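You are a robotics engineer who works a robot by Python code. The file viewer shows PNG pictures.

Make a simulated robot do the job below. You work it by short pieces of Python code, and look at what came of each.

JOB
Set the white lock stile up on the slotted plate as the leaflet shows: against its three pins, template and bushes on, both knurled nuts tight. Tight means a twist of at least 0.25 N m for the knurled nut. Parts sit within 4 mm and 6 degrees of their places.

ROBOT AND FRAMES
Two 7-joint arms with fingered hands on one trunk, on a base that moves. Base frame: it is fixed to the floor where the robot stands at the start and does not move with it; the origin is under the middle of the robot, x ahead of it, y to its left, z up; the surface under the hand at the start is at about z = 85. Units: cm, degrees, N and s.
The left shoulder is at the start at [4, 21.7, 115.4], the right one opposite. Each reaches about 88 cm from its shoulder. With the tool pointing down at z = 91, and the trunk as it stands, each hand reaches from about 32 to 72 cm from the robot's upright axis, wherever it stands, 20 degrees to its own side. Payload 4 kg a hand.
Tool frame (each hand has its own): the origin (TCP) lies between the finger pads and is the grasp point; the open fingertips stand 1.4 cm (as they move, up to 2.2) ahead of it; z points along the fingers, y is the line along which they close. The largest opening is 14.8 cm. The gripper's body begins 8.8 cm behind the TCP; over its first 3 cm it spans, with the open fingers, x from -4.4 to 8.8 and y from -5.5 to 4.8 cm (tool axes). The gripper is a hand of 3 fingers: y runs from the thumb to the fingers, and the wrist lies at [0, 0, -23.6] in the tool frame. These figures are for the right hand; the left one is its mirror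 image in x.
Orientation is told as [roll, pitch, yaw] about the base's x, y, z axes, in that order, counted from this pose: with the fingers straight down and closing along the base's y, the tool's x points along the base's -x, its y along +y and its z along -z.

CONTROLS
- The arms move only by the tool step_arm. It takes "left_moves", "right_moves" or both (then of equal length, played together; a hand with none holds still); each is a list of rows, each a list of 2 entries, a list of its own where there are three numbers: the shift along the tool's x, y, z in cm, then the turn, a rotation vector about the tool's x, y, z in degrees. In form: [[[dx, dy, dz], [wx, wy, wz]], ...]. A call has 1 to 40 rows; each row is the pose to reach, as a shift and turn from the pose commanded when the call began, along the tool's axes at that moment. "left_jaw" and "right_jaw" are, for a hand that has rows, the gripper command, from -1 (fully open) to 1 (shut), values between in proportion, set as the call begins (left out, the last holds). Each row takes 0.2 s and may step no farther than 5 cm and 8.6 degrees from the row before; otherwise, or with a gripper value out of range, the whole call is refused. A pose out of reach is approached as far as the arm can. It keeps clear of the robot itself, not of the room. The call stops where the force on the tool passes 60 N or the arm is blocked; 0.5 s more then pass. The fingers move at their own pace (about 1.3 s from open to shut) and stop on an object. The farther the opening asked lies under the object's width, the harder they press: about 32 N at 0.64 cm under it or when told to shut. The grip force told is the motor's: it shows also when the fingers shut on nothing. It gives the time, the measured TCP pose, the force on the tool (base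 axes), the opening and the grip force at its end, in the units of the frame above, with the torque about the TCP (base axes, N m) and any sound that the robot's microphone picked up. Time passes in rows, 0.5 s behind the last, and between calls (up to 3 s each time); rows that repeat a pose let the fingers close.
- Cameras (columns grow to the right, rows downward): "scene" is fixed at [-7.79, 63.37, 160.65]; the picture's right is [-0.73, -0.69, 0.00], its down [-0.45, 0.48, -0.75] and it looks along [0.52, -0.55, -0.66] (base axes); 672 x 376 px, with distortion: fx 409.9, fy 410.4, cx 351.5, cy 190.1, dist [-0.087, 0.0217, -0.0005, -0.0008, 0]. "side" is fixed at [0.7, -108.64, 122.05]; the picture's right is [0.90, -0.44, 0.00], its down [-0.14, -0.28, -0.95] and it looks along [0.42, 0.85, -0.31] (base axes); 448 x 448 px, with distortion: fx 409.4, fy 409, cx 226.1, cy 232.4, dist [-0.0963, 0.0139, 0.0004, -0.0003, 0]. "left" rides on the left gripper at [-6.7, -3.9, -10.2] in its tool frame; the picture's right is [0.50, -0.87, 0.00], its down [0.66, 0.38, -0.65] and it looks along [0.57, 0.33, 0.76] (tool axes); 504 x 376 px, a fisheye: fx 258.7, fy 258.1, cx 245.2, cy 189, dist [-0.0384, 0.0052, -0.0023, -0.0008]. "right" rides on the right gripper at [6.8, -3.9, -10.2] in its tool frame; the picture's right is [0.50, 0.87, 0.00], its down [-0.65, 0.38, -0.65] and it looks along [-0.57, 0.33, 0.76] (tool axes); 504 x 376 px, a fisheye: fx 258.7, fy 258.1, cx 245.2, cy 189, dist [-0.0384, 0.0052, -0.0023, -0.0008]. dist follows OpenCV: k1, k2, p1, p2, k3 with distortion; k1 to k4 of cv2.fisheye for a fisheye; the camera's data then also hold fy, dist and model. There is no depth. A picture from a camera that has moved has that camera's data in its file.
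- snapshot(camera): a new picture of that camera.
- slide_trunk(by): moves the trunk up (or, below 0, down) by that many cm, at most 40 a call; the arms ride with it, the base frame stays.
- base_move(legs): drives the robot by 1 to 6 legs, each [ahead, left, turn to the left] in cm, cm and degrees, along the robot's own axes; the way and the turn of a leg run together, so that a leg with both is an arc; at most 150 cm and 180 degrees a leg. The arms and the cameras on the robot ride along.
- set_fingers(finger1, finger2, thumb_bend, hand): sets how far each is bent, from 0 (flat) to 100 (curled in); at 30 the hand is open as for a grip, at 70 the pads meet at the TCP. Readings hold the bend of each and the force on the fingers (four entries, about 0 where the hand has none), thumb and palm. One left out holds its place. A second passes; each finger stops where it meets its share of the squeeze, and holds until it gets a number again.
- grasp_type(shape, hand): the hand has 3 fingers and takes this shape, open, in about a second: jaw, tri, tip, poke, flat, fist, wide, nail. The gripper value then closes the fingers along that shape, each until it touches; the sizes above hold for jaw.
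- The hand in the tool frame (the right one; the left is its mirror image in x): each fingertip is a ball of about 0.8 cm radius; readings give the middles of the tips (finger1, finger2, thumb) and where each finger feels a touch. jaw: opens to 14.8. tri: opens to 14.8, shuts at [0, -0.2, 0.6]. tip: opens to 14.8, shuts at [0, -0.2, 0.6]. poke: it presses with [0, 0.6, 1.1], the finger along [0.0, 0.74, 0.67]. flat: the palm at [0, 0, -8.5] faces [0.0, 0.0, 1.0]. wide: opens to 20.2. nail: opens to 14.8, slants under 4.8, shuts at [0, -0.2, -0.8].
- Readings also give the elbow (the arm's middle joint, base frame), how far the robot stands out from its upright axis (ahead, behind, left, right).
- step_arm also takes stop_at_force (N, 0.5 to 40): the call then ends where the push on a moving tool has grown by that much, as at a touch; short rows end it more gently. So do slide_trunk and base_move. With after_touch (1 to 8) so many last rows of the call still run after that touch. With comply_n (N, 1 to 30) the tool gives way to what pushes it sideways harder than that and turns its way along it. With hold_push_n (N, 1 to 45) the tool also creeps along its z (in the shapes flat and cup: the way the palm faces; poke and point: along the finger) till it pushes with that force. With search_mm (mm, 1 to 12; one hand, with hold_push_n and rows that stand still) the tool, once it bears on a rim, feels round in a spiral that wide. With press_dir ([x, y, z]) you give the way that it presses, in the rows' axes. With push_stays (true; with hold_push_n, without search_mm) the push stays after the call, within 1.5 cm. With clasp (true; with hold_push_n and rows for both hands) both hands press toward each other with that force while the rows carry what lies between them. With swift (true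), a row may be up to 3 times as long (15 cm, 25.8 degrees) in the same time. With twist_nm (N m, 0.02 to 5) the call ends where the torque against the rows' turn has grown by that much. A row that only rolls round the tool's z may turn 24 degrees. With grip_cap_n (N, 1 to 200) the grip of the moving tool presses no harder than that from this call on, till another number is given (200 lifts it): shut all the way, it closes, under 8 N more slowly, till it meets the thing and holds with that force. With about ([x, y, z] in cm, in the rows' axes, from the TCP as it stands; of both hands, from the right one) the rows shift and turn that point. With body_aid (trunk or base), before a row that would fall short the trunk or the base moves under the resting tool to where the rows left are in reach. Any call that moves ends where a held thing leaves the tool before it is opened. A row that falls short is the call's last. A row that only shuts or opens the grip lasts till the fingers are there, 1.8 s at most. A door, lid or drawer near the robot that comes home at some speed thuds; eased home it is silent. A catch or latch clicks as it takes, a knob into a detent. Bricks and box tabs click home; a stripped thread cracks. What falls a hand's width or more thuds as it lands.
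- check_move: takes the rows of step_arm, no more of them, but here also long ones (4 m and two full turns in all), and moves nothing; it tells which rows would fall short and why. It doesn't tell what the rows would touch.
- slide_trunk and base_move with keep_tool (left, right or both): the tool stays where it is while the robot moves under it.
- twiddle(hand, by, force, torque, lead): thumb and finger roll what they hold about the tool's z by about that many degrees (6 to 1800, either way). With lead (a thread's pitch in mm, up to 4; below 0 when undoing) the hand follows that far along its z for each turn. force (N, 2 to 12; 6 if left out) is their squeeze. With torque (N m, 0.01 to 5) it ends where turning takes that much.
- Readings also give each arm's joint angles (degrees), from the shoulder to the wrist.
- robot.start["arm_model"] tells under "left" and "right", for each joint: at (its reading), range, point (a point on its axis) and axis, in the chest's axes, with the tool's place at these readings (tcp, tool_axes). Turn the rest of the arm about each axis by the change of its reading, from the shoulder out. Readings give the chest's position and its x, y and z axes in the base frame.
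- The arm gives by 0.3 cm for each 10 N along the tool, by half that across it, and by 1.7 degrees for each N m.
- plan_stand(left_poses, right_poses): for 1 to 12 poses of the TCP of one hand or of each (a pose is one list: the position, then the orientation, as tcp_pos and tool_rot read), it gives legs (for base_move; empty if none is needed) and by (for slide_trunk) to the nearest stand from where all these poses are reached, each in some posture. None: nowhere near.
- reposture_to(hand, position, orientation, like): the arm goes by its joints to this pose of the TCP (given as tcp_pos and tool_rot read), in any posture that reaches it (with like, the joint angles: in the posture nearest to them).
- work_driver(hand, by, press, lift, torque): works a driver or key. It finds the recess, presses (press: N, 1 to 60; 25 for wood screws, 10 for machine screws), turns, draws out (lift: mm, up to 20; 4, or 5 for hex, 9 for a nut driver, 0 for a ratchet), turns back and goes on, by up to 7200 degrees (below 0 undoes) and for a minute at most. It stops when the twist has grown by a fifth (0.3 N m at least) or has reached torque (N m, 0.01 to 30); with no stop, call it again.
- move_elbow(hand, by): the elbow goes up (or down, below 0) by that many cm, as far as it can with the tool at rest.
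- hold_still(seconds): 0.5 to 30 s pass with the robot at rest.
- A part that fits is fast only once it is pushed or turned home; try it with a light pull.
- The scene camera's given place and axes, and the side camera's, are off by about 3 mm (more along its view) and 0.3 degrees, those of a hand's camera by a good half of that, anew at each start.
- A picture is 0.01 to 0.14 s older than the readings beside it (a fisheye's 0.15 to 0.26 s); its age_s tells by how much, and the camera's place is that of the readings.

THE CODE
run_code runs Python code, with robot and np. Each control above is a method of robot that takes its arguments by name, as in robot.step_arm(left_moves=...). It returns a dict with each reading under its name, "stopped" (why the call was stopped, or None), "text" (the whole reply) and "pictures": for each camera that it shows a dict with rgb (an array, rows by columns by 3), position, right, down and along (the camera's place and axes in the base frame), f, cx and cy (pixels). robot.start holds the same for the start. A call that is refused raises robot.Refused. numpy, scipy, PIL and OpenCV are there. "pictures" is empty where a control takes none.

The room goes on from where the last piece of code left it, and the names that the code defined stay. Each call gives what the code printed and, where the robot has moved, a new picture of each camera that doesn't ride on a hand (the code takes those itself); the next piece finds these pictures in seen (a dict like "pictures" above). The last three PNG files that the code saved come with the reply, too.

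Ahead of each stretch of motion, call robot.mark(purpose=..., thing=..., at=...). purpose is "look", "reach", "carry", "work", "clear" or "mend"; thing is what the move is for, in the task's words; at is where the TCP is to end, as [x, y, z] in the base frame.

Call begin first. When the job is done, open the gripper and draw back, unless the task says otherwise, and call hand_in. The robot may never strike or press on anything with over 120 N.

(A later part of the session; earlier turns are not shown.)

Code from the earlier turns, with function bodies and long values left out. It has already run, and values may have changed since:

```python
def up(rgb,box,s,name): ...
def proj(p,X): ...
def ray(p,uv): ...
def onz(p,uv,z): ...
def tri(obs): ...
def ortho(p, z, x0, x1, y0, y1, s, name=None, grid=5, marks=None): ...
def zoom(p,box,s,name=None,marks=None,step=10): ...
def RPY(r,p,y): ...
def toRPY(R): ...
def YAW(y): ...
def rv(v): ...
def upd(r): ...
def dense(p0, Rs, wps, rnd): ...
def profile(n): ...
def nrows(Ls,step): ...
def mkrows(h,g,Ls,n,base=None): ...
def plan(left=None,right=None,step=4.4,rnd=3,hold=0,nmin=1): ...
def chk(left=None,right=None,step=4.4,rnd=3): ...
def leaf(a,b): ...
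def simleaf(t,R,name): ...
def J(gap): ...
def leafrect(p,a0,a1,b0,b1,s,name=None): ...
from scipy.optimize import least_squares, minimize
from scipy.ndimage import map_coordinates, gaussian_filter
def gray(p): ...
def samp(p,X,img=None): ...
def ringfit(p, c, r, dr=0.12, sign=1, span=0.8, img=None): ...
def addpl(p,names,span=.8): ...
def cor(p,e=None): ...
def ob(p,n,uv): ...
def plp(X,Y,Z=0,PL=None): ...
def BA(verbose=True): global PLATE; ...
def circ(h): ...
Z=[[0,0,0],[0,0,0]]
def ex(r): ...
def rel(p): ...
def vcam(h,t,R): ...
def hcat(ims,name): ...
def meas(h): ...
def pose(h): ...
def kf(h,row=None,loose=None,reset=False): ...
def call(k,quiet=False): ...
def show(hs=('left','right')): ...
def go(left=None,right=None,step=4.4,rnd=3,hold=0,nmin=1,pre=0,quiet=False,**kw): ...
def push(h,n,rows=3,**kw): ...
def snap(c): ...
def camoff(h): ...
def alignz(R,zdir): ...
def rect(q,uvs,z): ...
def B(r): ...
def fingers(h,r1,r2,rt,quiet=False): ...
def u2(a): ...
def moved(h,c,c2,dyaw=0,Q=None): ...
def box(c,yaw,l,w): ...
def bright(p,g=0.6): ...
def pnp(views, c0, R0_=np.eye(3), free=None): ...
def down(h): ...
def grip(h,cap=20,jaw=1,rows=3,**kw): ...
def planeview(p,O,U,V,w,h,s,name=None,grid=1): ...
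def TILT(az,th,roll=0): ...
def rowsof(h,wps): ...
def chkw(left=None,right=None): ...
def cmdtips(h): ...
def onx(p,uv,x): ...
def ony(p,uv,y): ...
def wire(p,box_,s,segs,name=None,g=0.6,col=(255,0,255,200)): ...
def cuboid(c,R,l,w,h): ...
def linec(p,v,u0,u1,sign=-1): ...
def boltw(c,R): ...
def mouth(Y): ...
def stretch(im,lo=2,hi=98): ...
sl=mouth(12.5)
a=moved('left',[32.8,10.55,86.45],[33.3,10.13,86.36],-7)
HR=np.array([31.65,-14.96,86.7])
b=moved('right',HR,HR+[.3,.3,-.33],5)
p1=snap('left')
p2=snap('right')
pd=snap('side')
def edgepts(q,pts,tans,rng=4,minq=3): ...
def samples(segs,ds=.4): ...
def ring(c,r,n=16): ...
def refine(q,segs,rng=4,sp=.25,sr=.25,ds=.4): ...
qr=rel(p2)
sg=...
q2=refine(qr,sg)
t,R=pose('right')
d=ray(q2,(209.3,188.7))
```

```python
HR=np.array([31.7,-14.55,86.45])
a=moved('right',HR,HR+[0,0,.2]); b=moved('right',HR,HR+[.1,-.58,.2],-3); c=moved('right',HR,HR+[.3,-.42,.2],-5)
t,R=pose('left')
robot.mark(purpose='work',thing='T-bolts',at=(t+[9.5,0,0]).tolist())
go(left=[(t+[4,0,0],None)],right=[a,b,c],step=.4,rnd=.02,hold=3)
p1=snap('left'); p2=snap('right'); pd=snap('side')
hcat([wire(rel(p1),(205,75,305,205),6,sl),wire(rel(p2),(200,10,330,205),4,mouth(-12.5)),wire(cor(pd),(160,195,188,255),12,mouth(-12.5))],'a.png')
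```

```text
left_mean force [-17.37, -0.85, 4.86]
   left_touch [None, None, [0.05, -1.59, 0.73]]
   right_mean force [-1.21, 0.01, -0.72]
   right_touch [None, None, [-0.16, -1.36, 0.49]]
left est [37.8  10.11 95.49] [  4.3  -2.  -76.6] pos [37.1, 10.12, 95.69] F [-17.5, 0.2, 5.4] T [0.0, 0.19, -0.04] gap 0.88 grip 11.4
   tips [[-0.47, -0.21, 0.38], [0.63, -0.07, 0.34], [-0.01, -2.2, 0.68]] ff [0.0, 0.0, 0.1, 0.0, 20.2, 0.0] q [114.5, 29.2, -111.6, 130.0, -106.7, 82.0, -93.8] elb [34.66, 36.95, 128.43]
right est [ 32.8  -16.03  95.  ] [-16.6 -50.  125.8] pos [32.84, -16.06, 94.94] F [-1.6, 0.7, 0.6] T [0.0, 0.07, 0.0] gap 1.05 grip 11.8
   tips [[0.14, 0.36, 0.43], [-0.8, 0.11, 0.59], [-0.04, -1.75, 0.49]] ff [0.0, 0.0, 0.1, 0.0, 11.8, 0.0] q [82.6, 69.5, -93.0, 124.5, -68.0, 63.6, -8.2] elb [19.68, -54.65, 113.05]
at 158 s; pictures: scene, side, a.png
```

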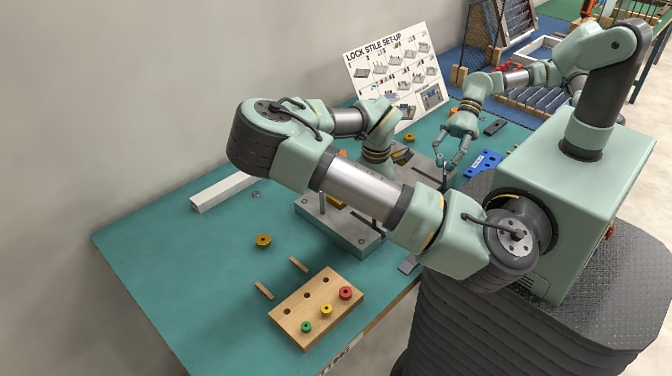

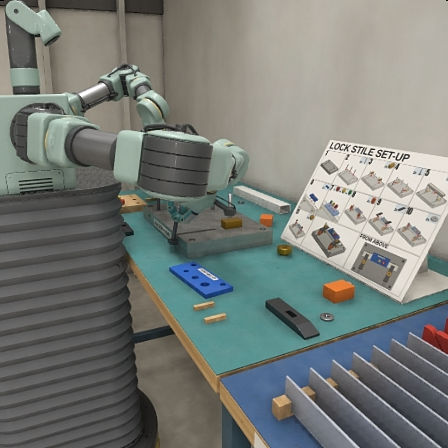

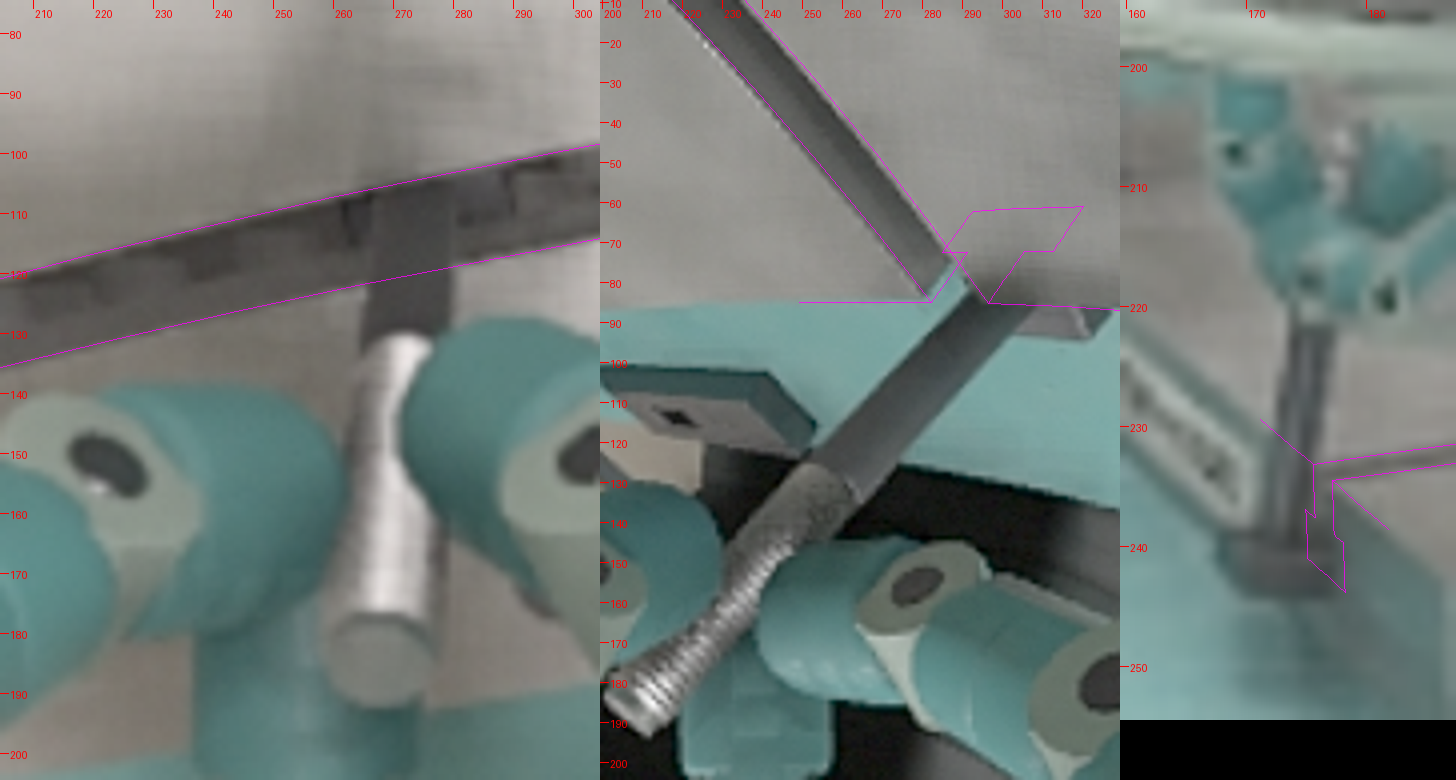

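```python
q2=refine(rel(p2),sg)
for x in(30.45,30.55,30.65): print(onx(q2,(320.7,94),x))
print(tri([(q2,(208.7,188)),(cor(pd),(178.2,204))]))
t,R=pose('left')
robot.mark(purpose='mend',thing='left T-bolt',at=(t+[-1.9,0,0]).tolist())
go(left=[(t+[-1.9,0,0],None)],step=.6,hold=2)
p1=snap('left')
hcat([wire(rel(p1),(205,75,305,205),6,sl),wire(q2,(270,55,340,110),12,mouth(-12.5))],'a.png')
```

```text
refine n 104 med 0.2 dpos [-0.12  0.01 -0.12] drot [-0.11  0.04 -0.13]
[ 30.45       -15.46879208  87.37881097]
[ 30.55       -15.57058163  87.46879161]
[ 30.65       -15.67237118  87.55877226]
(array([ 33.38, -15.23,  96.58]), [array([-0.,  0.]), array([-0.1,  0.2])])
   left_mean force [0.23, -0.82, 2.72]
   left_touch [None, None, [0.04, -1.27, 0.77]]
   right_mean force [-1.31, -0.1, -0.6]
   right_touch [None, None, [-0.15, -1.26, 0.5]]
left est [36.   10.11 95.54] [  4.4  -2.1 -76.5] pos [36.3, 10.14, 95.66] F [0.2, 0.2, 2.8] T [-0.03, -0.02, 0.01] gap 0.75 grip 12.3
   tips [[-0.47, 0.22, 0.49], [0.48, 0.14, 0.48], [0.07, -1.68, 0.61]] ff [0.0, 0.1, 0.0, 0.1, 11.3, 0.0] q [114.8, 29.3, -111.0, 133.5, -108.6, 82.1, -89.5] elb [34.57, 37.23, 128.51]
at 160 s; pictures: scene, side, a.png
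```

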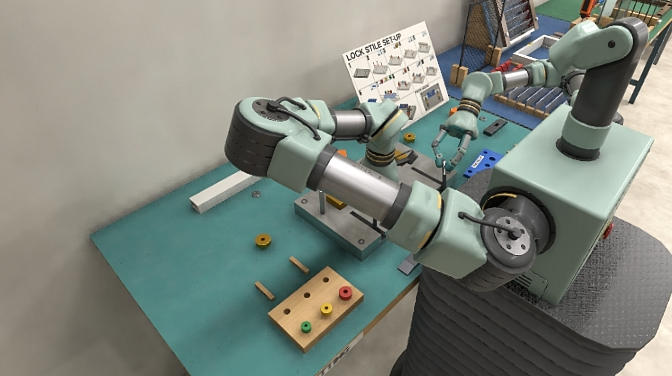

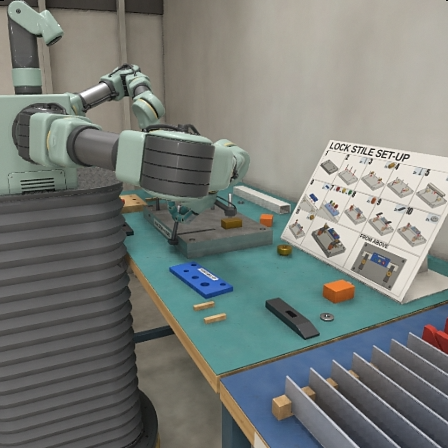

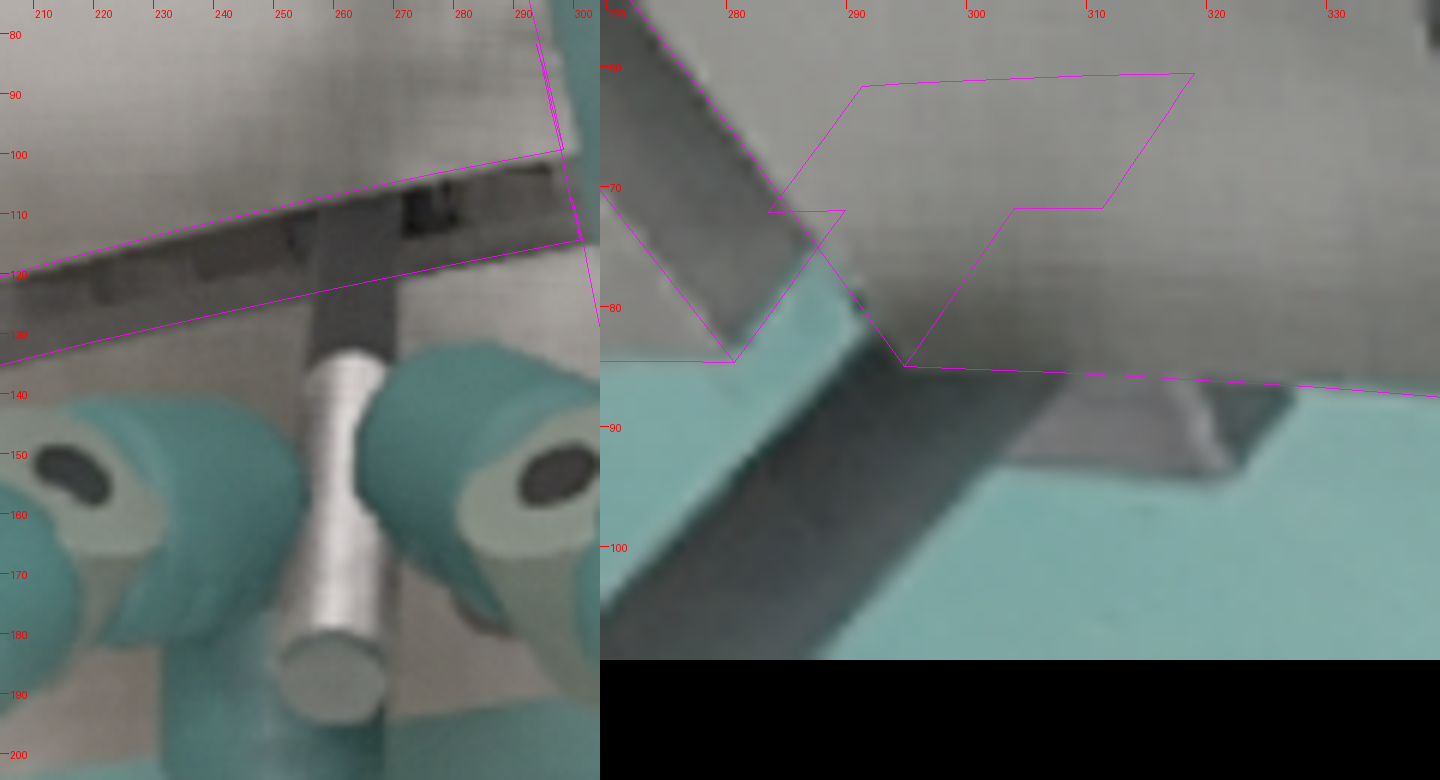

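```python
fingers('left',1.5,1.5,2.5,quiet=True)
p1=snap('left'); 
sgl=[(plp(-11.8,11.9),plp(-10.2,11.9)),(plp(-8,11.9),plp(-1.6,11.9)),(plp(-7.5,13.1),plp(-1.6,13.1)),(plp(-12,0),plp(-12,11.5)),(plp(-1.4,12),plp(-1.4,13))]
q1=refine(rel(p1),sgl)
p2=snap('right'); q2=refine(rel(p2),sg)
hcat([wire(q1,(205,75,305,205),6,sl),wire(q2,(60,40,170,150),7,mouth(12.5)+[([35.5,10.04,87.35],[35.5,10.04,96.55])])],'a.png')
```

```text
refine n 50 med 0.02 dpos [ 0.08  0.02 -0.16] drot [ 0.02 -0.   -0.04]
refine n 100 med 0.2 dpos [ 0.06  0.06 -0.25] drot [-0.11  0.   -0.11]
at 161 s; pictures: scene, side, a.png
```

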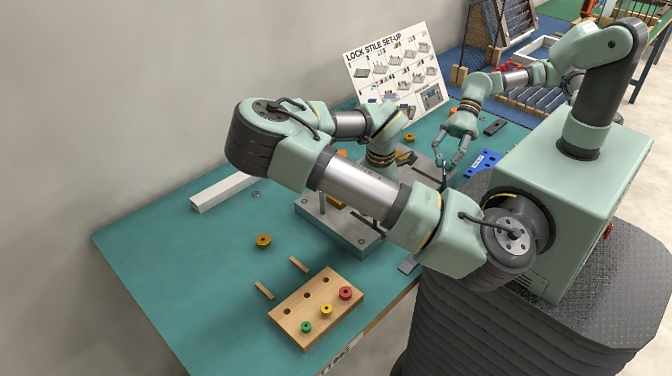

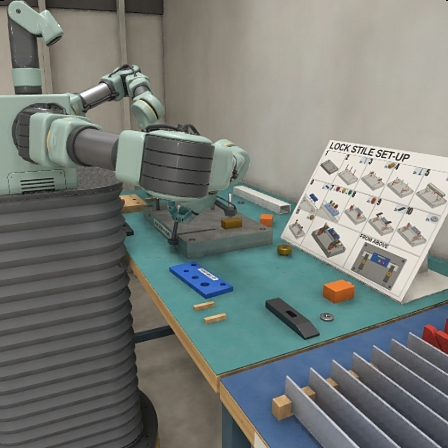

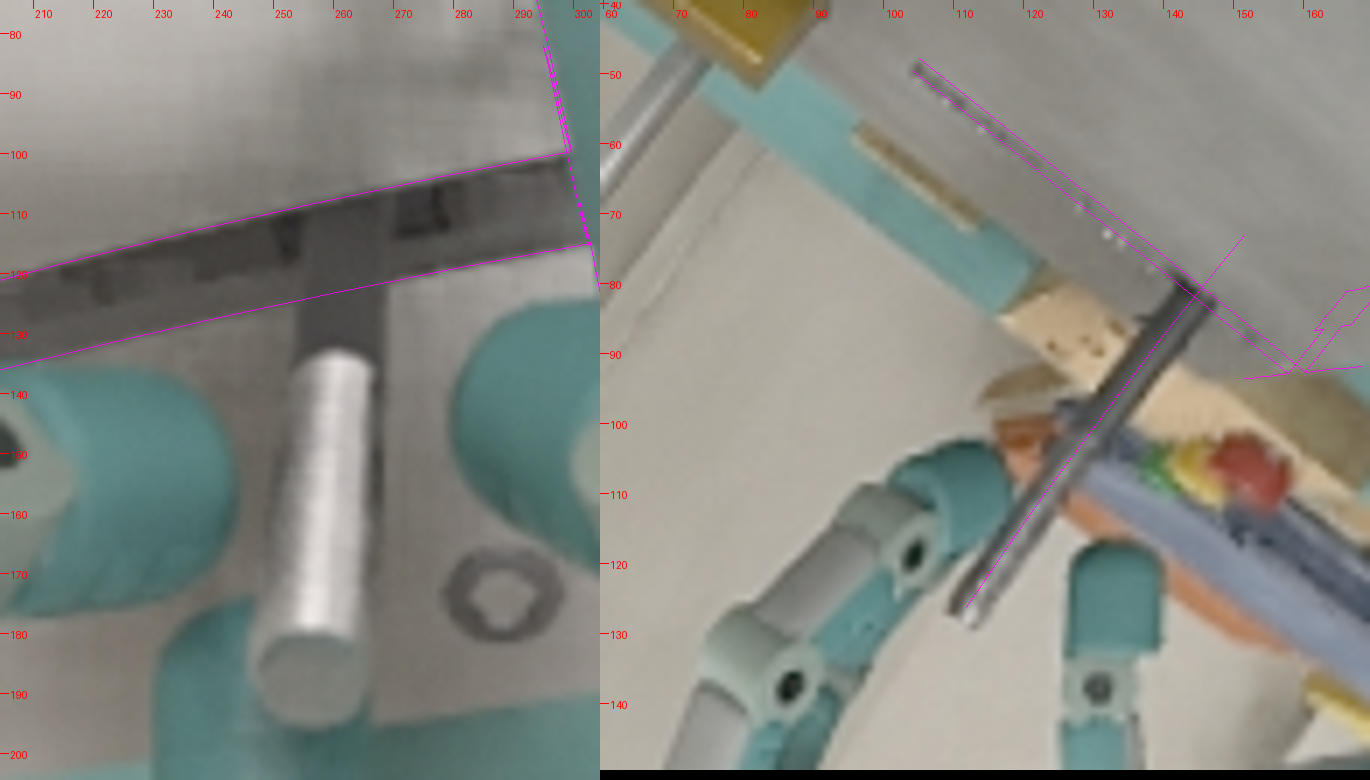

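```python
ql=rel(p1); b0=onz(ql,(260.6,115),88.85); b1=onz(ql,(255.8,188),96.85); print(b0,b1)
bl=np.array([b1[0],(b0[1]+b1[1])/2,0])
tr,_=pose('right')
go(left=[(bl+[.5,0,94.8],YAW(-84)),(bl+[.5,0,90.9],YAW(-90))],right=[(tr+[-1.9,0,.25],None)],step=2.2,hold=1)
r=call(dict(left_moves=[Z]*7,left_jaw=1,grip_cap_n=8))
p2=snap('right'); q2=refine(rel(p2),sg); pd=snap('side'); ps=snap('scene')
hcat([wire(q2,(195,20,335,205),6,mouth(-12.5)),wire(cor(pd),(155,195,188,255),16,mouth(-12.5))],'a.png')
```

```text
[35.5803321  10.04947088 88.85      ] [35.48664904  9.9875257  96.85      ]
   right_touch [None, None, [-0.25, -1.15, 0.48]]
left est [36.09 10.04 90.84] [  0.1   0.1 -90.1] pos [36.26, 10.07, 90.75] F [-0.3, 0.0, 0.4] T [0.02, 0.0, -0.01] gap 2.12 grip 0.0
   tips [[-1.28, 0.73, 0.61], [1.33, 0.82, 0.63], [0.06, -2.58, 0.66]] ff [0.0, 0.0, 0.1, 0.0, 0.0, 0.0] q [109.3, 27.2, -115.6, 129.6, -109.4, 78.9, -104.4] elb [36.15, 36.13, 125.36]
right est [ 30.93 -15.99  95.22] [-16.6 -49.9 125.8] pos [31.0, -15.88, 95.13] F [1.0, 0.1, -0.8] T [0.03, -0.02, 0.01] gap 1.06 grip 12.2
   tips [[0.25, 0.32, 0.4], [-0.8, 0.11, 0.59], [0.0, -1.68, 0.51]] ff [0.0, 0.1, 0.0, 0.1, 10.9, 0.0] q [82.4, 72.0, -92.9, 129.3, -69.2, 61.8, -5.4] elb [17.98, -55.35, 113.56]
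   left_mean force [-0.04, -0.15, 0.07]
   left_touch [[-0.17, -0.05, 0.64], [0.06, -0.1, 0.62], [-0.1, -1.27, 0.46]]
   right_mean force [0.14, -0.08, -0.77]
   right_touch [None, None, [-0.18, -1.15, 0.52]]
left est [36.14 10.05 90.8 ] [  0.1   0.1 -90.1] pos [36.26, 10.07, 90.73] F [0.2, -0.6, -0.1] T [-0.01, -0.01, -0.01] gap 0.87 grip 5.3
   tips [[-0.45, 0.29, 0.57], [0.48, 0.32, 0.56], [0.01, -1.67, 0.47]] ff [5.3, 4.3, 0.0, 0.0, 5.2, 0.0] q [109.3, 27.2, -115.6, 129.7, -109.4, 78.8, -104.3] elb [36.15, 36.13, 125.36]
refine n 105 med 0.2 dpos [-0.02  0.08 -0.21] drot [-0.07 -0.03 -0.08]
at 165 s; pictures: scene, side, a.png
```

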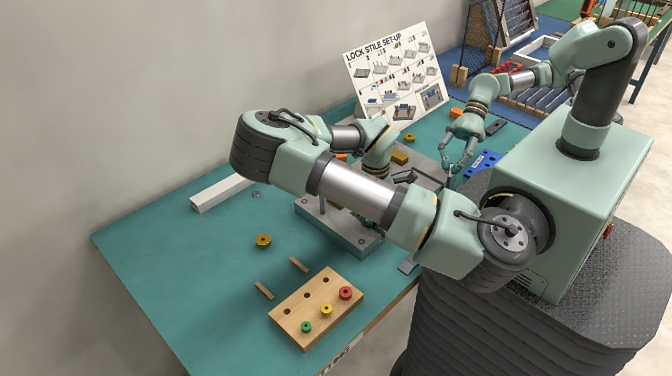

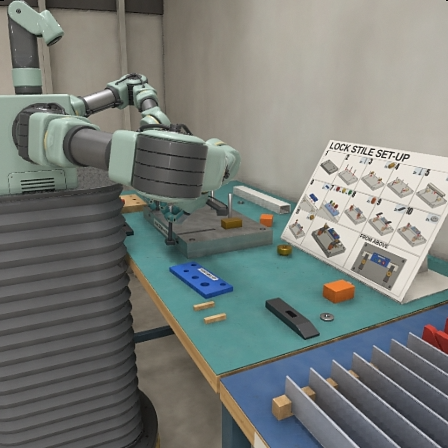

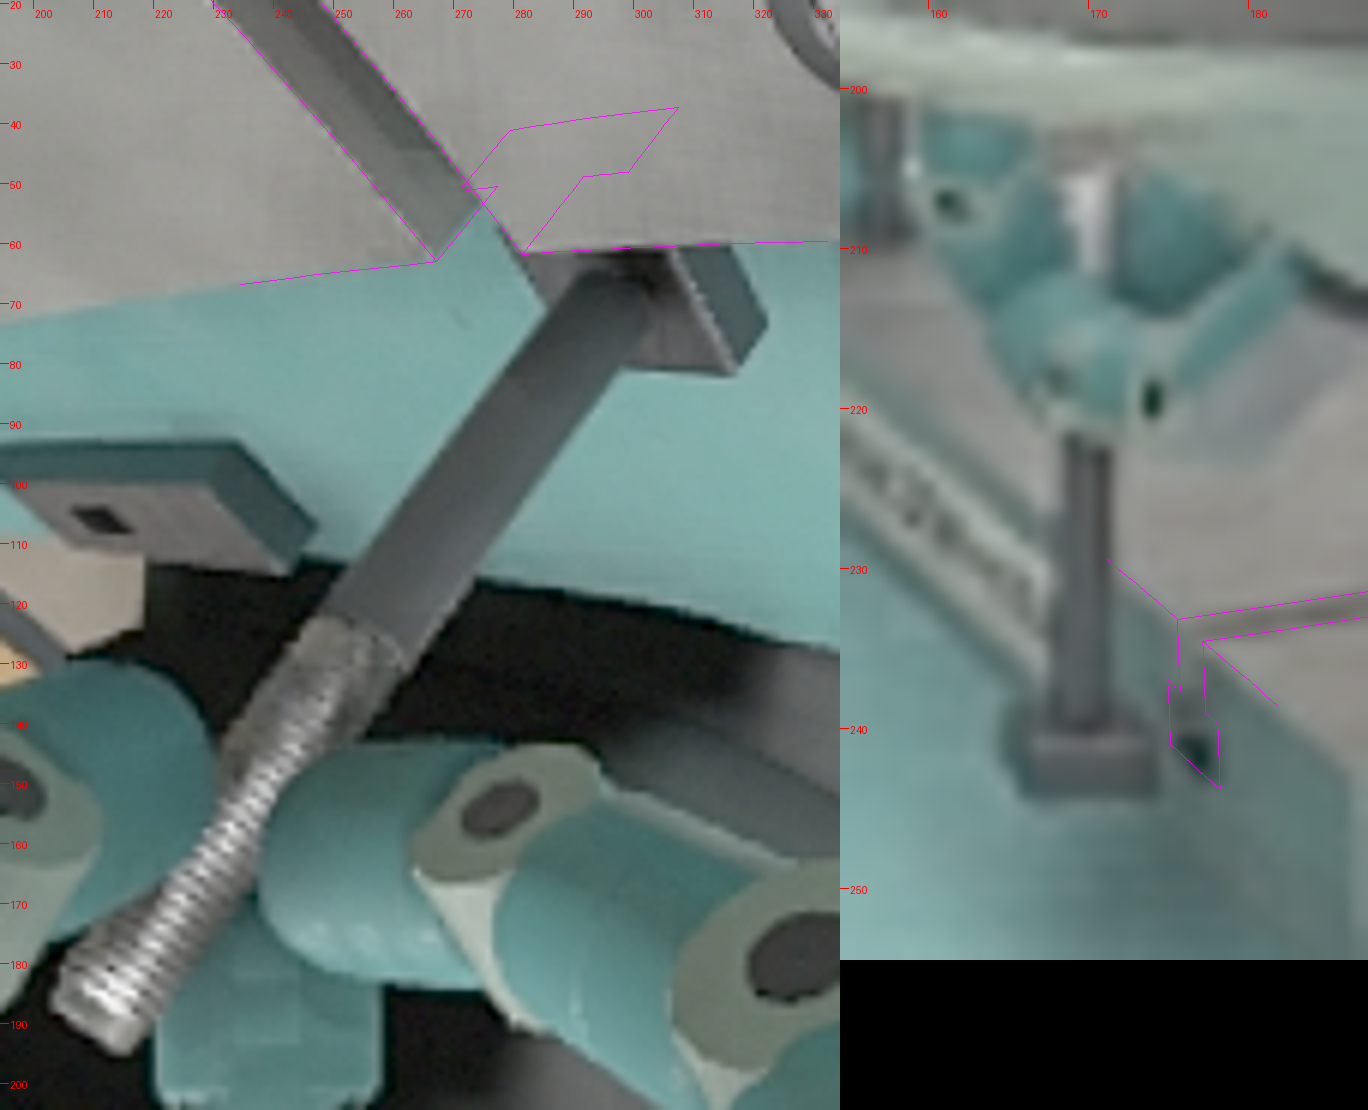

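```python
t,R=pose('left')
robot.mark(purpose='work',thing='left T-bolt',at=(t+[7.35,0,0]).tolist())
go(left=[(t+[0.2,0,.08],None),(t+[7.9,0,.08],None)],step=.5,stop_at_force=4,rnd=.05)
p1=snap('left')
def pl_d(q,a,b,uv):
    U=proj(q,np.linspace(a,b,12)); i=np.argmin(np.linalg.norm((U[:-1]+U[1:])/2-uv,axis=1)); d=U[i+1]-U[i]; d/=np.linalg.norm(d)
    return (np.array(uv)-U[i])@np.array([-d[1],d[0]])
qd=cor(pd)
def fb(x):
    c=x[:3];R=rv(x[3:6]);w,Lb=x[6:8]; M=lambda *a:c+R@np.array(a)
    r=list(proj(q2,M(-w,-w,.8))-(317.4,82.3))+list(proj(q2,M(-w,-w,0))-(322.7,73.3))+list(proj(q2,M(0,0,Lb))-(209.3,189.7))
    r+=[pl_d(q2,M(-w,-w,.8),M(w,-w,.8),(306,61)),pl_d(q2,M(-w,-w,0),M(w,-w,0),(316.2,60.3)),pl_d(q2,M(-w,-w,.8),M(-w,w,.8),(298,80.6)),pl_d(q2,M(-w,w,.8),M(w,w,.8),(277,56.5)),pl_d(q2,M(-w,w,.8),M(w,w,.8),(286,71)),pl_d(q2,M(0,0,0),M(0,0,Lb),(255.3,126.8)),pl_d(q2,M(0,0,0),M(0,0,Lb),(292,75))]
    r=[v/.6 for v in r]+[pl_d(qd,M(0,0,0),M(0,0,Lb),uv)/.25 for uv in[(169.6,235),(170,223),(170.4,206)]]+[pl_d(qd,M(-w,-w,0),M(w,-w,0),(170,244.35))/.3,(w-1.08)/.02,(Lb-10.25)/.1]
    return np.array(r)
s=least_squares(fb,[31,-14.8,86.7,0,0,0,1.08,10.25]); print(s.x.round(2),s.fun.round(1),np.sqrt(np.diag(np.linalg.inv(s.jac.T@s.jac))).round(2))
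wire(rel(p1),(180,90,320,250),6,sl,'a.png')
```

```text
STOPPED stopped in row 18 (left hand): the force on the tool changed by as much as was asked; the commanded pose now l
   left_touch [[-0.28, -0.12, 0.51], [0.14, -0.19, 0.53], [-0.14, -1.35, 0.59]]
   right_touch [None, None, [-0.23, -1.16, 0.53]]
left est [43.65 10.06 90.89] [  0.2   0.1 -90.1] pos [43.65, 10.08, 90.9] F [-1.6, 1.8, 0.1] T [-0.01, 0.04, 0.02] gap 0.89 grip 8.5
   tips [[-0.48, 0.22, 0.59], [0.52, 0.15, 0.59], [-0.01, -1.83, 0.65]] ff [6.1, 4.8, 0.1, 0.0, 8.9, 0.0] q [108.6, 25.8, -116.7, 113.4, -103.8, 79.3, -120.6] elb [36.73, 35.04, 124.99]
[ 30.9  -14.63  86.63   2.23   3.17  -2.73   1.07  10.16] [ 0.3 -1.3 -0.1  1.1  0.4  0.6 -1.2  0.6  0.2  0.3  0.  -1.6  0.6  0.1
  0.4  0.1  0.1 -0.4 -0.9] [0.05 0.06 0.05 0.54 0.4  1.49 0.01 0.05]
at 169 s; pictures: scene, side, a.png
```

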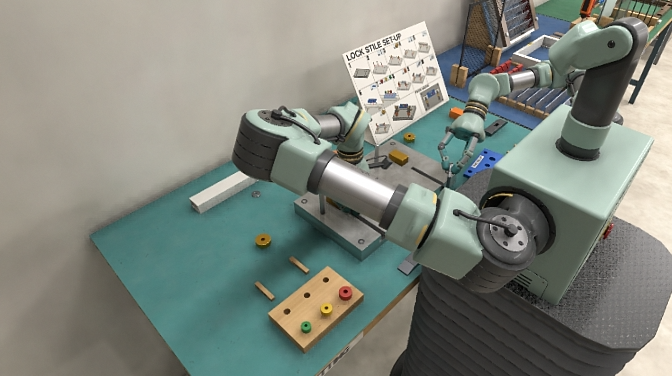

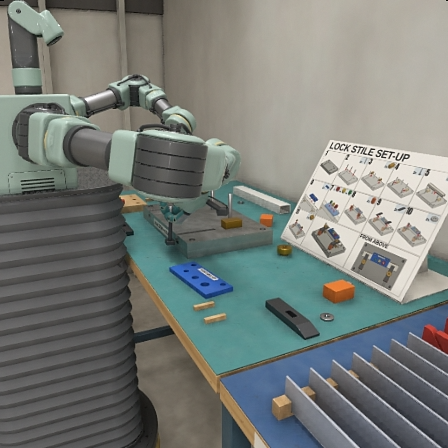

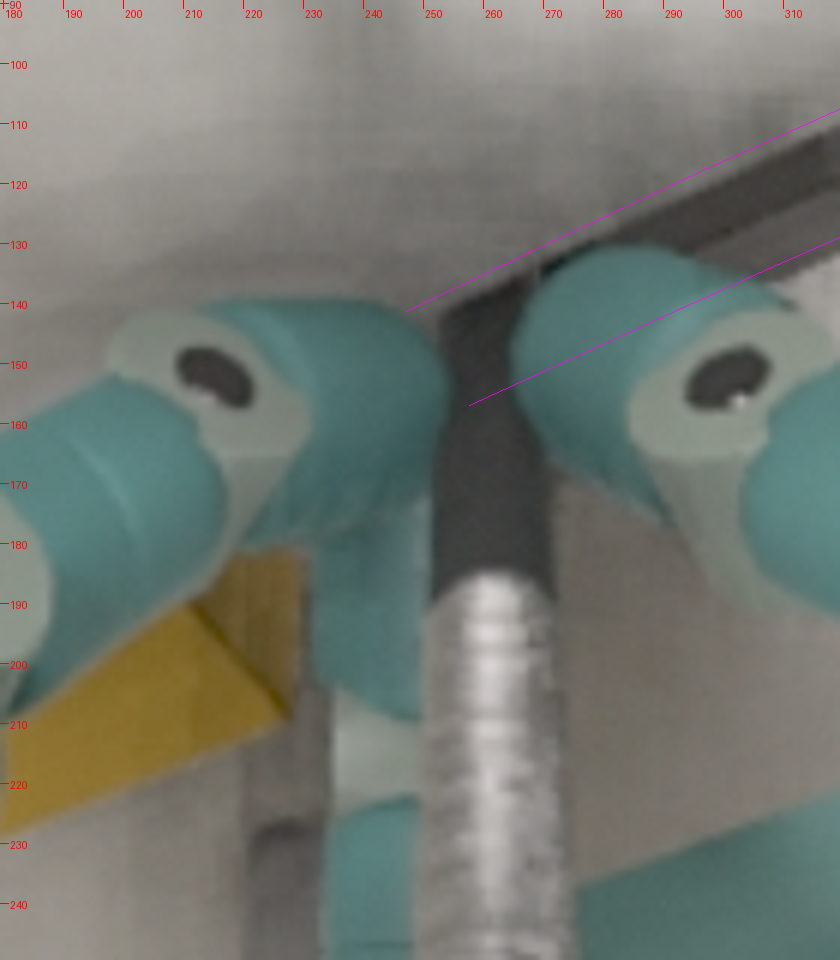

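```python
fingers('left',1.4,1.4,2.5,quiet=True)
c=s.x[:3]; Q=rv(s.x[3:6]).T
a=moved('right',c,[31.35,-14.96,86.75],Q=Q); b=(a[0]+[1.3,0,0],a[1])
t,R=pose('left')
go(left=[(t+[-.1,0,8.5],None),([40,3,101],None)],right=[a],step=2.2,hold=1,quiet=True)
p2=snap('right'); q2=refine(rel(p2),sg); pd=snap('side')
sgb=mouth(-12.5)+boltw(np.array([31.35,-14.96,86.75]),np.eye(3))
hcat([wire(q2,(195,20,335,205),6,sgb),wire(cor(pd),(155,195,188,255),16,sgb)],'a.png')
```

```text
refine n 107 med 0.2 dpos [ 0.02  0.07 -0.17] drot [-0.2   0.02 -0.14]
at 173 s; pictures: scene, side, a.png
```

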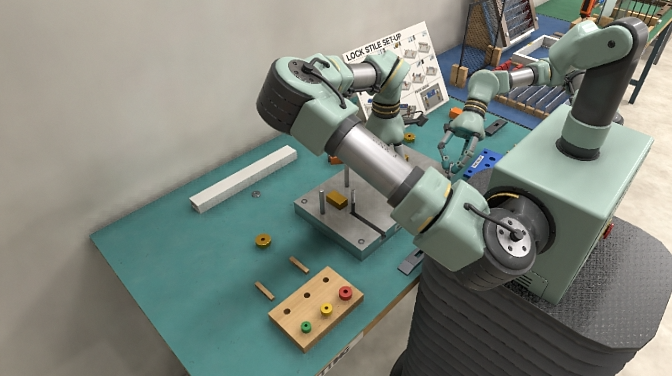

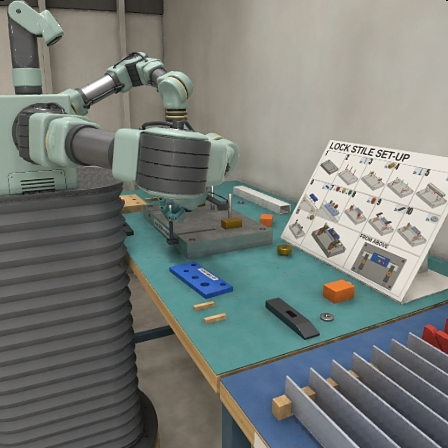

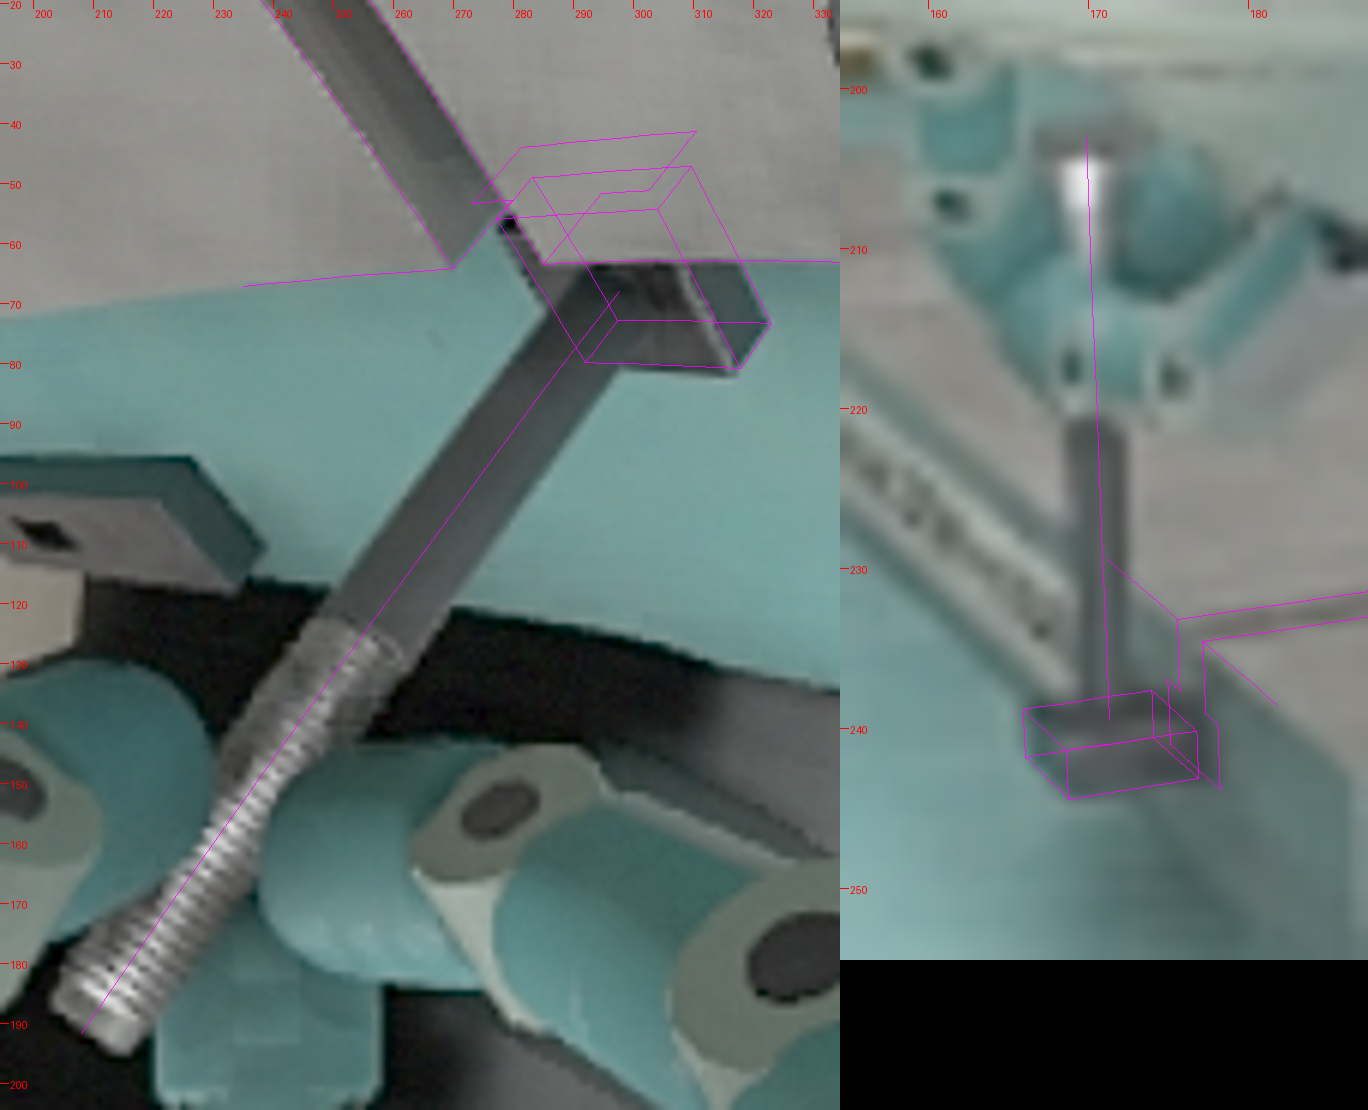

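```python
t,R=pose('right')
robot.mark(purpose='work',thing='right T-bolt',at=(t+[3,0,0]).tolist())
go(right=[(t+[1.3,0,0],None)],step=.3,hold=2)
p2=snap('right'); q2=refine(rel(p2),sg); pd=snap('side')
sgb=mouth(-12.5)+boltw(np.array([32.65,-14.96,86.75]),np.eye(3))
hcat([wire(q2,(195,20,335,205),5,sgb),wire(cor(pd),(155,195,188,255),14,sgb)],'a.png')
```

```text
left_mean force [0.2, 0.31, -0.11]
   right_mean force [-1.37, -0.35, -0.73]
   right_touch [None, None, [-0.23, -1.32, 0.53]]
right est [ 32.21 -15.99  95.35] [-18.4 -46.3 129.9] pos [32.21, -16.05, 95.37] F [-1.5, -0.5, -0.7] T [-0.05, 0.12, 0.03] gap 1.06 grip 11.4
   tips [[0.12, 0.39, 0.38], [-0.8, 0.11, 0.59], [0.0, -1.68, 0.51]] ff [0.0, 0.0, 0.0, 0.0, 11.8, 0.1] q [84.1, 69.6, -92.2, 127.4, -71.8, 65.0, -7.1] elb [19.72, -54.77, 113.87]
refine n 101 med 0.2 dpos [-0.05  0.06 -0.16] drot [-0.19  0.01 -0.19]
at 175 s; pictures: scene, side, a.png
```

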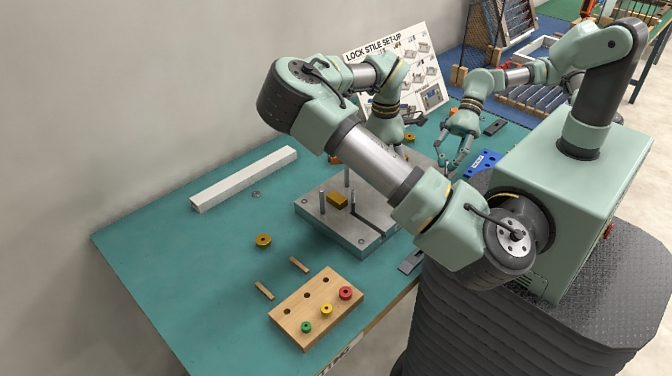

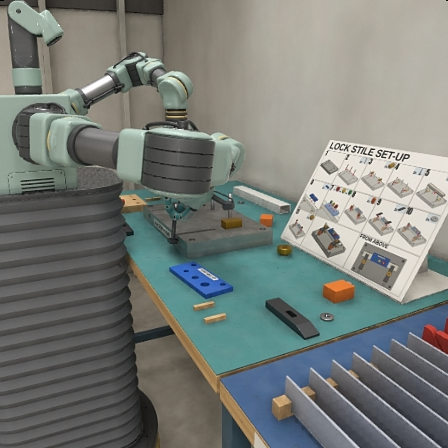

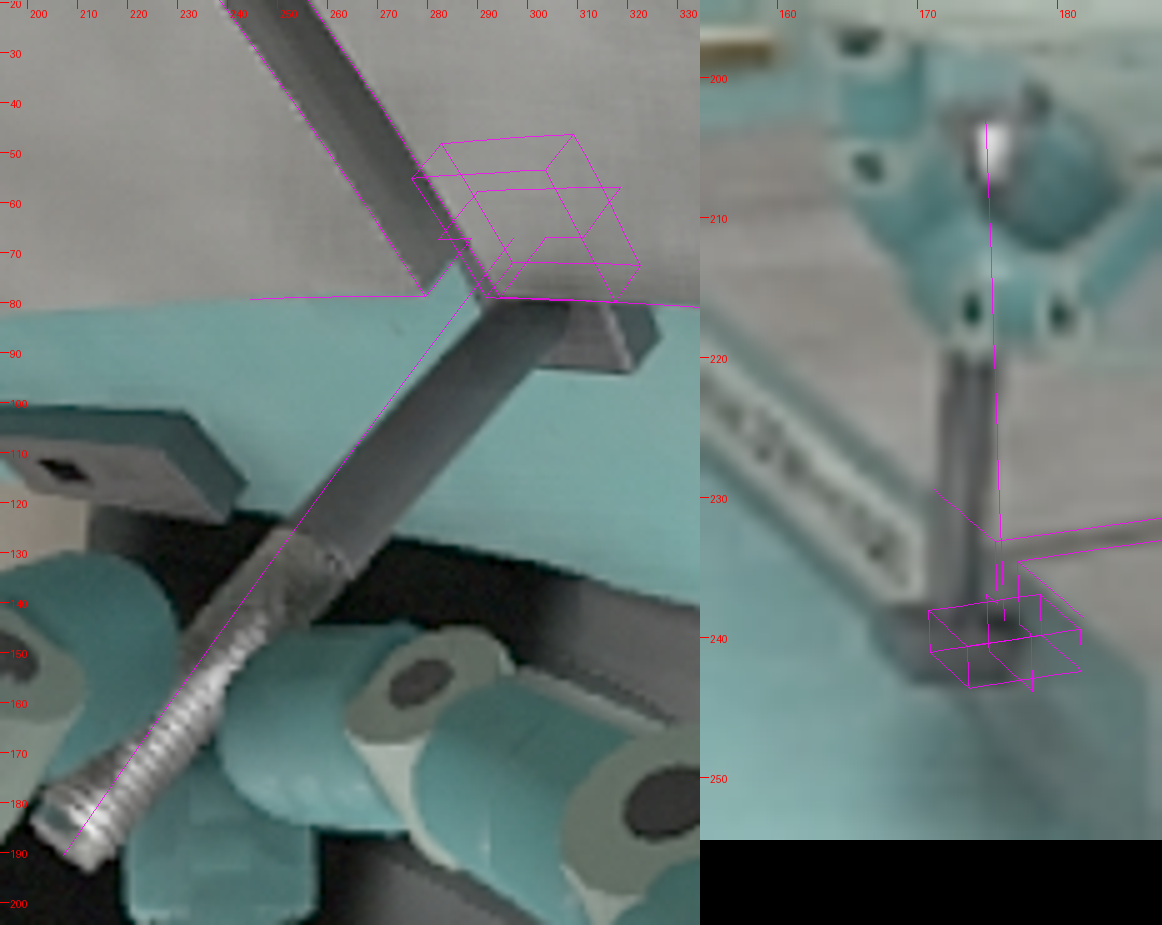

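```python
for x in(30.45,30.55,30.65): print(onx(q2,(320.8,94.3),x))
t,R=pose('right')
robot.mark(purpose='mend',thing='right T-bolt',at=(t+[-1.2,-.4,-.15]).tolist())
go(right=[moved('right',[32.65,-14.96,86.75],[31.35,-15.4,86.6],-6)],step=1.2,hold=2)
p2=snap('right'); q2=refine(rel(p2),sg); pd=snap('side'); qd=cor(pd)
sgb=mouth(-12.5)+boltw(np.array([31.35,-15.3,86.6]),rv([0,0,-6]))
hcat([wire(q2,(195,20,335,205),6,sgb),wire(cor(pd),(155,195,188,255),16,sgb)],'a.png')
```

```text
[ 30.45       -15.87908705  87.72080646]
[ 30.55       -15.97272286  87.81988946]
[ 30.65       -16.06635867  87.91897246]
   left_mean force [0.35, -0.22, -0.59]
   right_mean force [0.17, 0.2, -0.86]
   right_touch [None, None, [-0.19, -1.21, 0.51]]
right est [ 30.81 -16.38  95.2 ] [-18.3 -46.2 123.9] pos [30.82, -16.41, 95.2] F [0.2, -0.5, -0.8] T [0.0, -0.01, 0.01] gap 1.06 grip 11.7
   tips [[0.2, 0.34, 0.36], [-0.8, 0.11, 0.59], [0.0, -1.68, 0.51]] ff [0.0, 0.0, 0.0, 0.0, 10.8, 0.0] q [83.4, 74.1, -92.4, 133.2, -74.8, 59.2, 1.7] elb [16.73, -55.71, 113.81]
refine n 102 med 0.2 dpos [ 0.1   0.05 -0.17] drot [-0.25  0.01 -0.11]
at 176 s; pictures: scene, side, a.png
```

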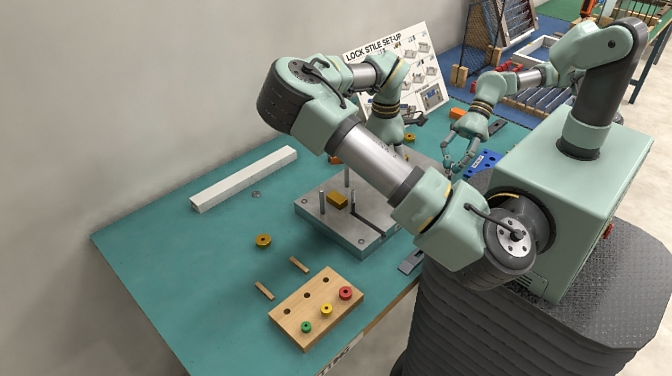

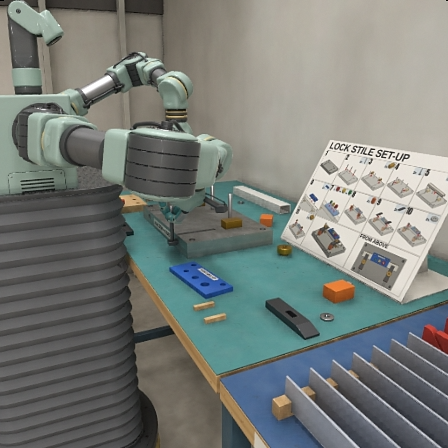

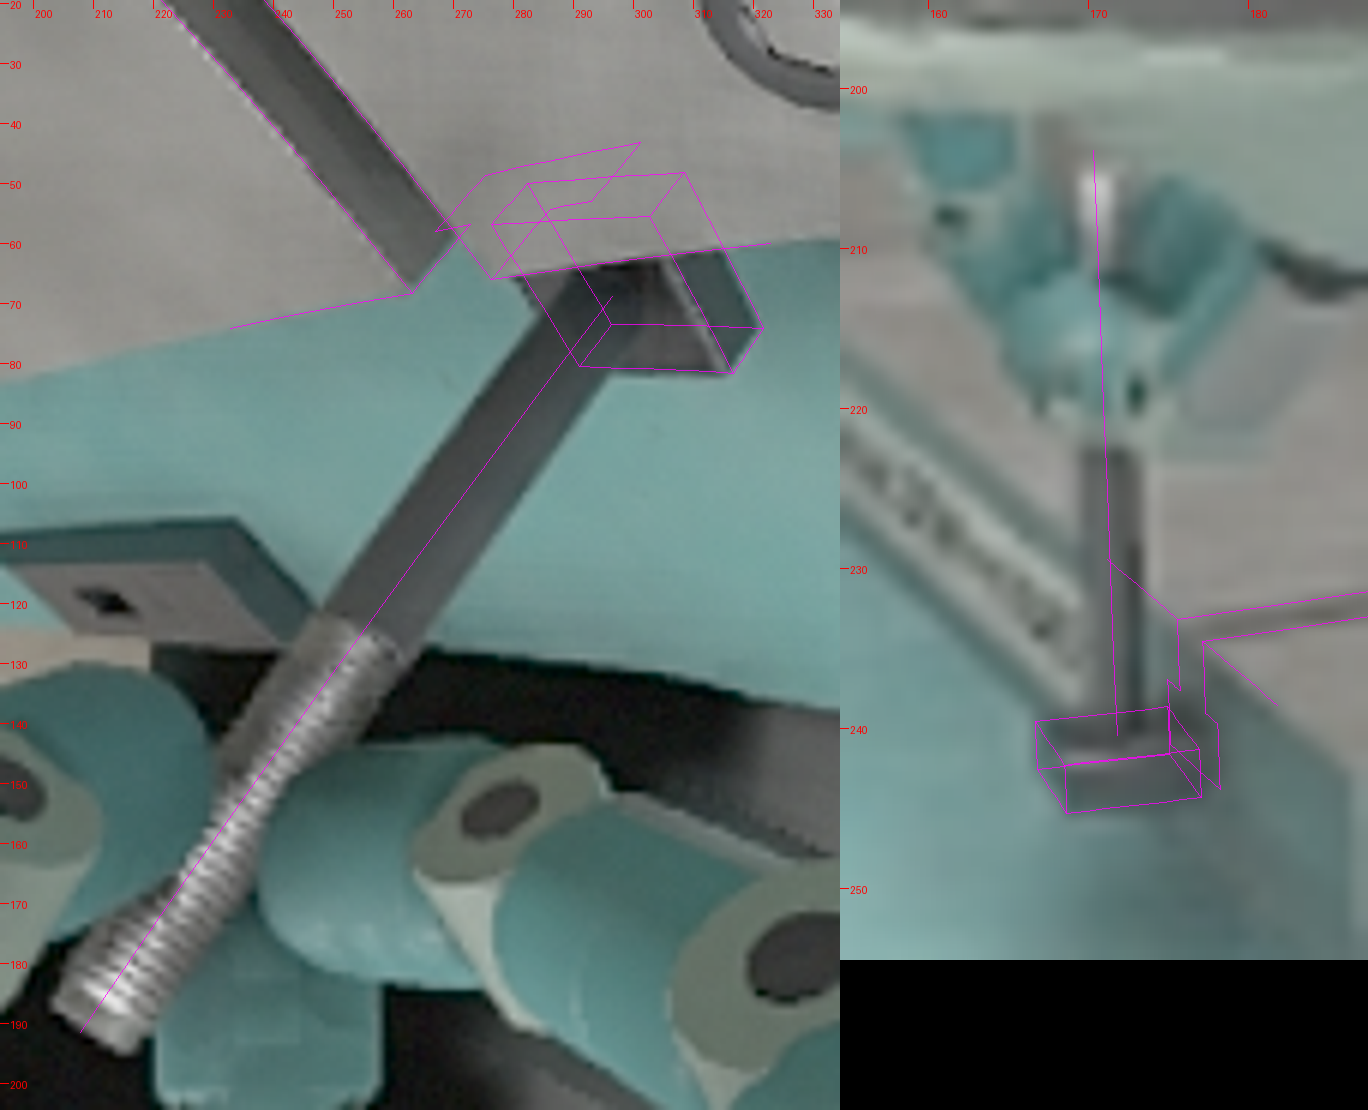

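```python
t,R=pose('right')
go(right=[(t+[1.3,0,-.2],None),(t+[1.3,.75,-.2],None)],step=.35,rnd=.05,hold=2)
p3=snap('right')
t,R=pose('right')
go(right=[(t+[0,0,.6],None)],step=.06,stop_at_force=2.5,hold=3)
p2=snap('right'); q2=refine(rel(p2),sg); pd=snap('side')
hcat([wire(rel(p3),(250,40,335,140),6,mouth(-12.5)),wire(q2,(195,20,335,205),4,mouth(-12.5)),wire(cor(pd),(160,195,188,255),12,mouth(-12.5))],'a.png')
```

```text
left_mean force [0.06, -0.12, -0.09]
   right_mean force [-0.82, -0.44, -0.6]
   right_touch [None, None, [-0.22, -1.34, 0.43]]
right est [ 32.1  -15.59  94.97] [-18.2 -46.2 123.9] pos [32.05, -15.47, 94.86] F [-0.5, 0.5, -0.7] T [-0.04, 0.08, 0.02] gap 1.06 grip 12.2
   tips [[0.19, 0.45, 0.41], [-0.8, 0.11, 0.59], [0.0, -1.68, 0.51]] ff [0.0, 0.0, 0.1, 0.0, 11.8, 0.1] q [83.1, 71.5, -92.2, 131.3, -75.1, 58.9, 2.5] elb [18.59, -55.43, 114.12]
STOPPED stopped in row 10 (right hand): the force on the tool changed by as much as was asked; the commanded pose now 
   right_touch [None, None, [-0.18, -1.24, 0.48]]
right est [ 32.1  -15.6   95.34] [-18.2 -46.2 123.9] pos [32.09, -15.64, 95.34] F [-0.3, -0.1, -1.1] T [-0.02, 0.04, -0.01] gap 1.06 grip 12.1
   tips [[0.19, 0.45, 0.41], [-0.8, 0.11, 0.59], [0.0, -1.68, 0.51]] ff [0.0, 0.0, 0.1, 0.1, 10.5, 0.1] q [83.4, 71.6, -91.8, 131.4, -75.0, 59.2, 2.6] elb [18.17, -55.25, 113.71]
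refine n 115 med 0.2 dpos [-0.03  0.01 -0.23] drot [-0.07 -0.04 -0.2 ]
at 180 s; pictures: scene, side, a.png
```

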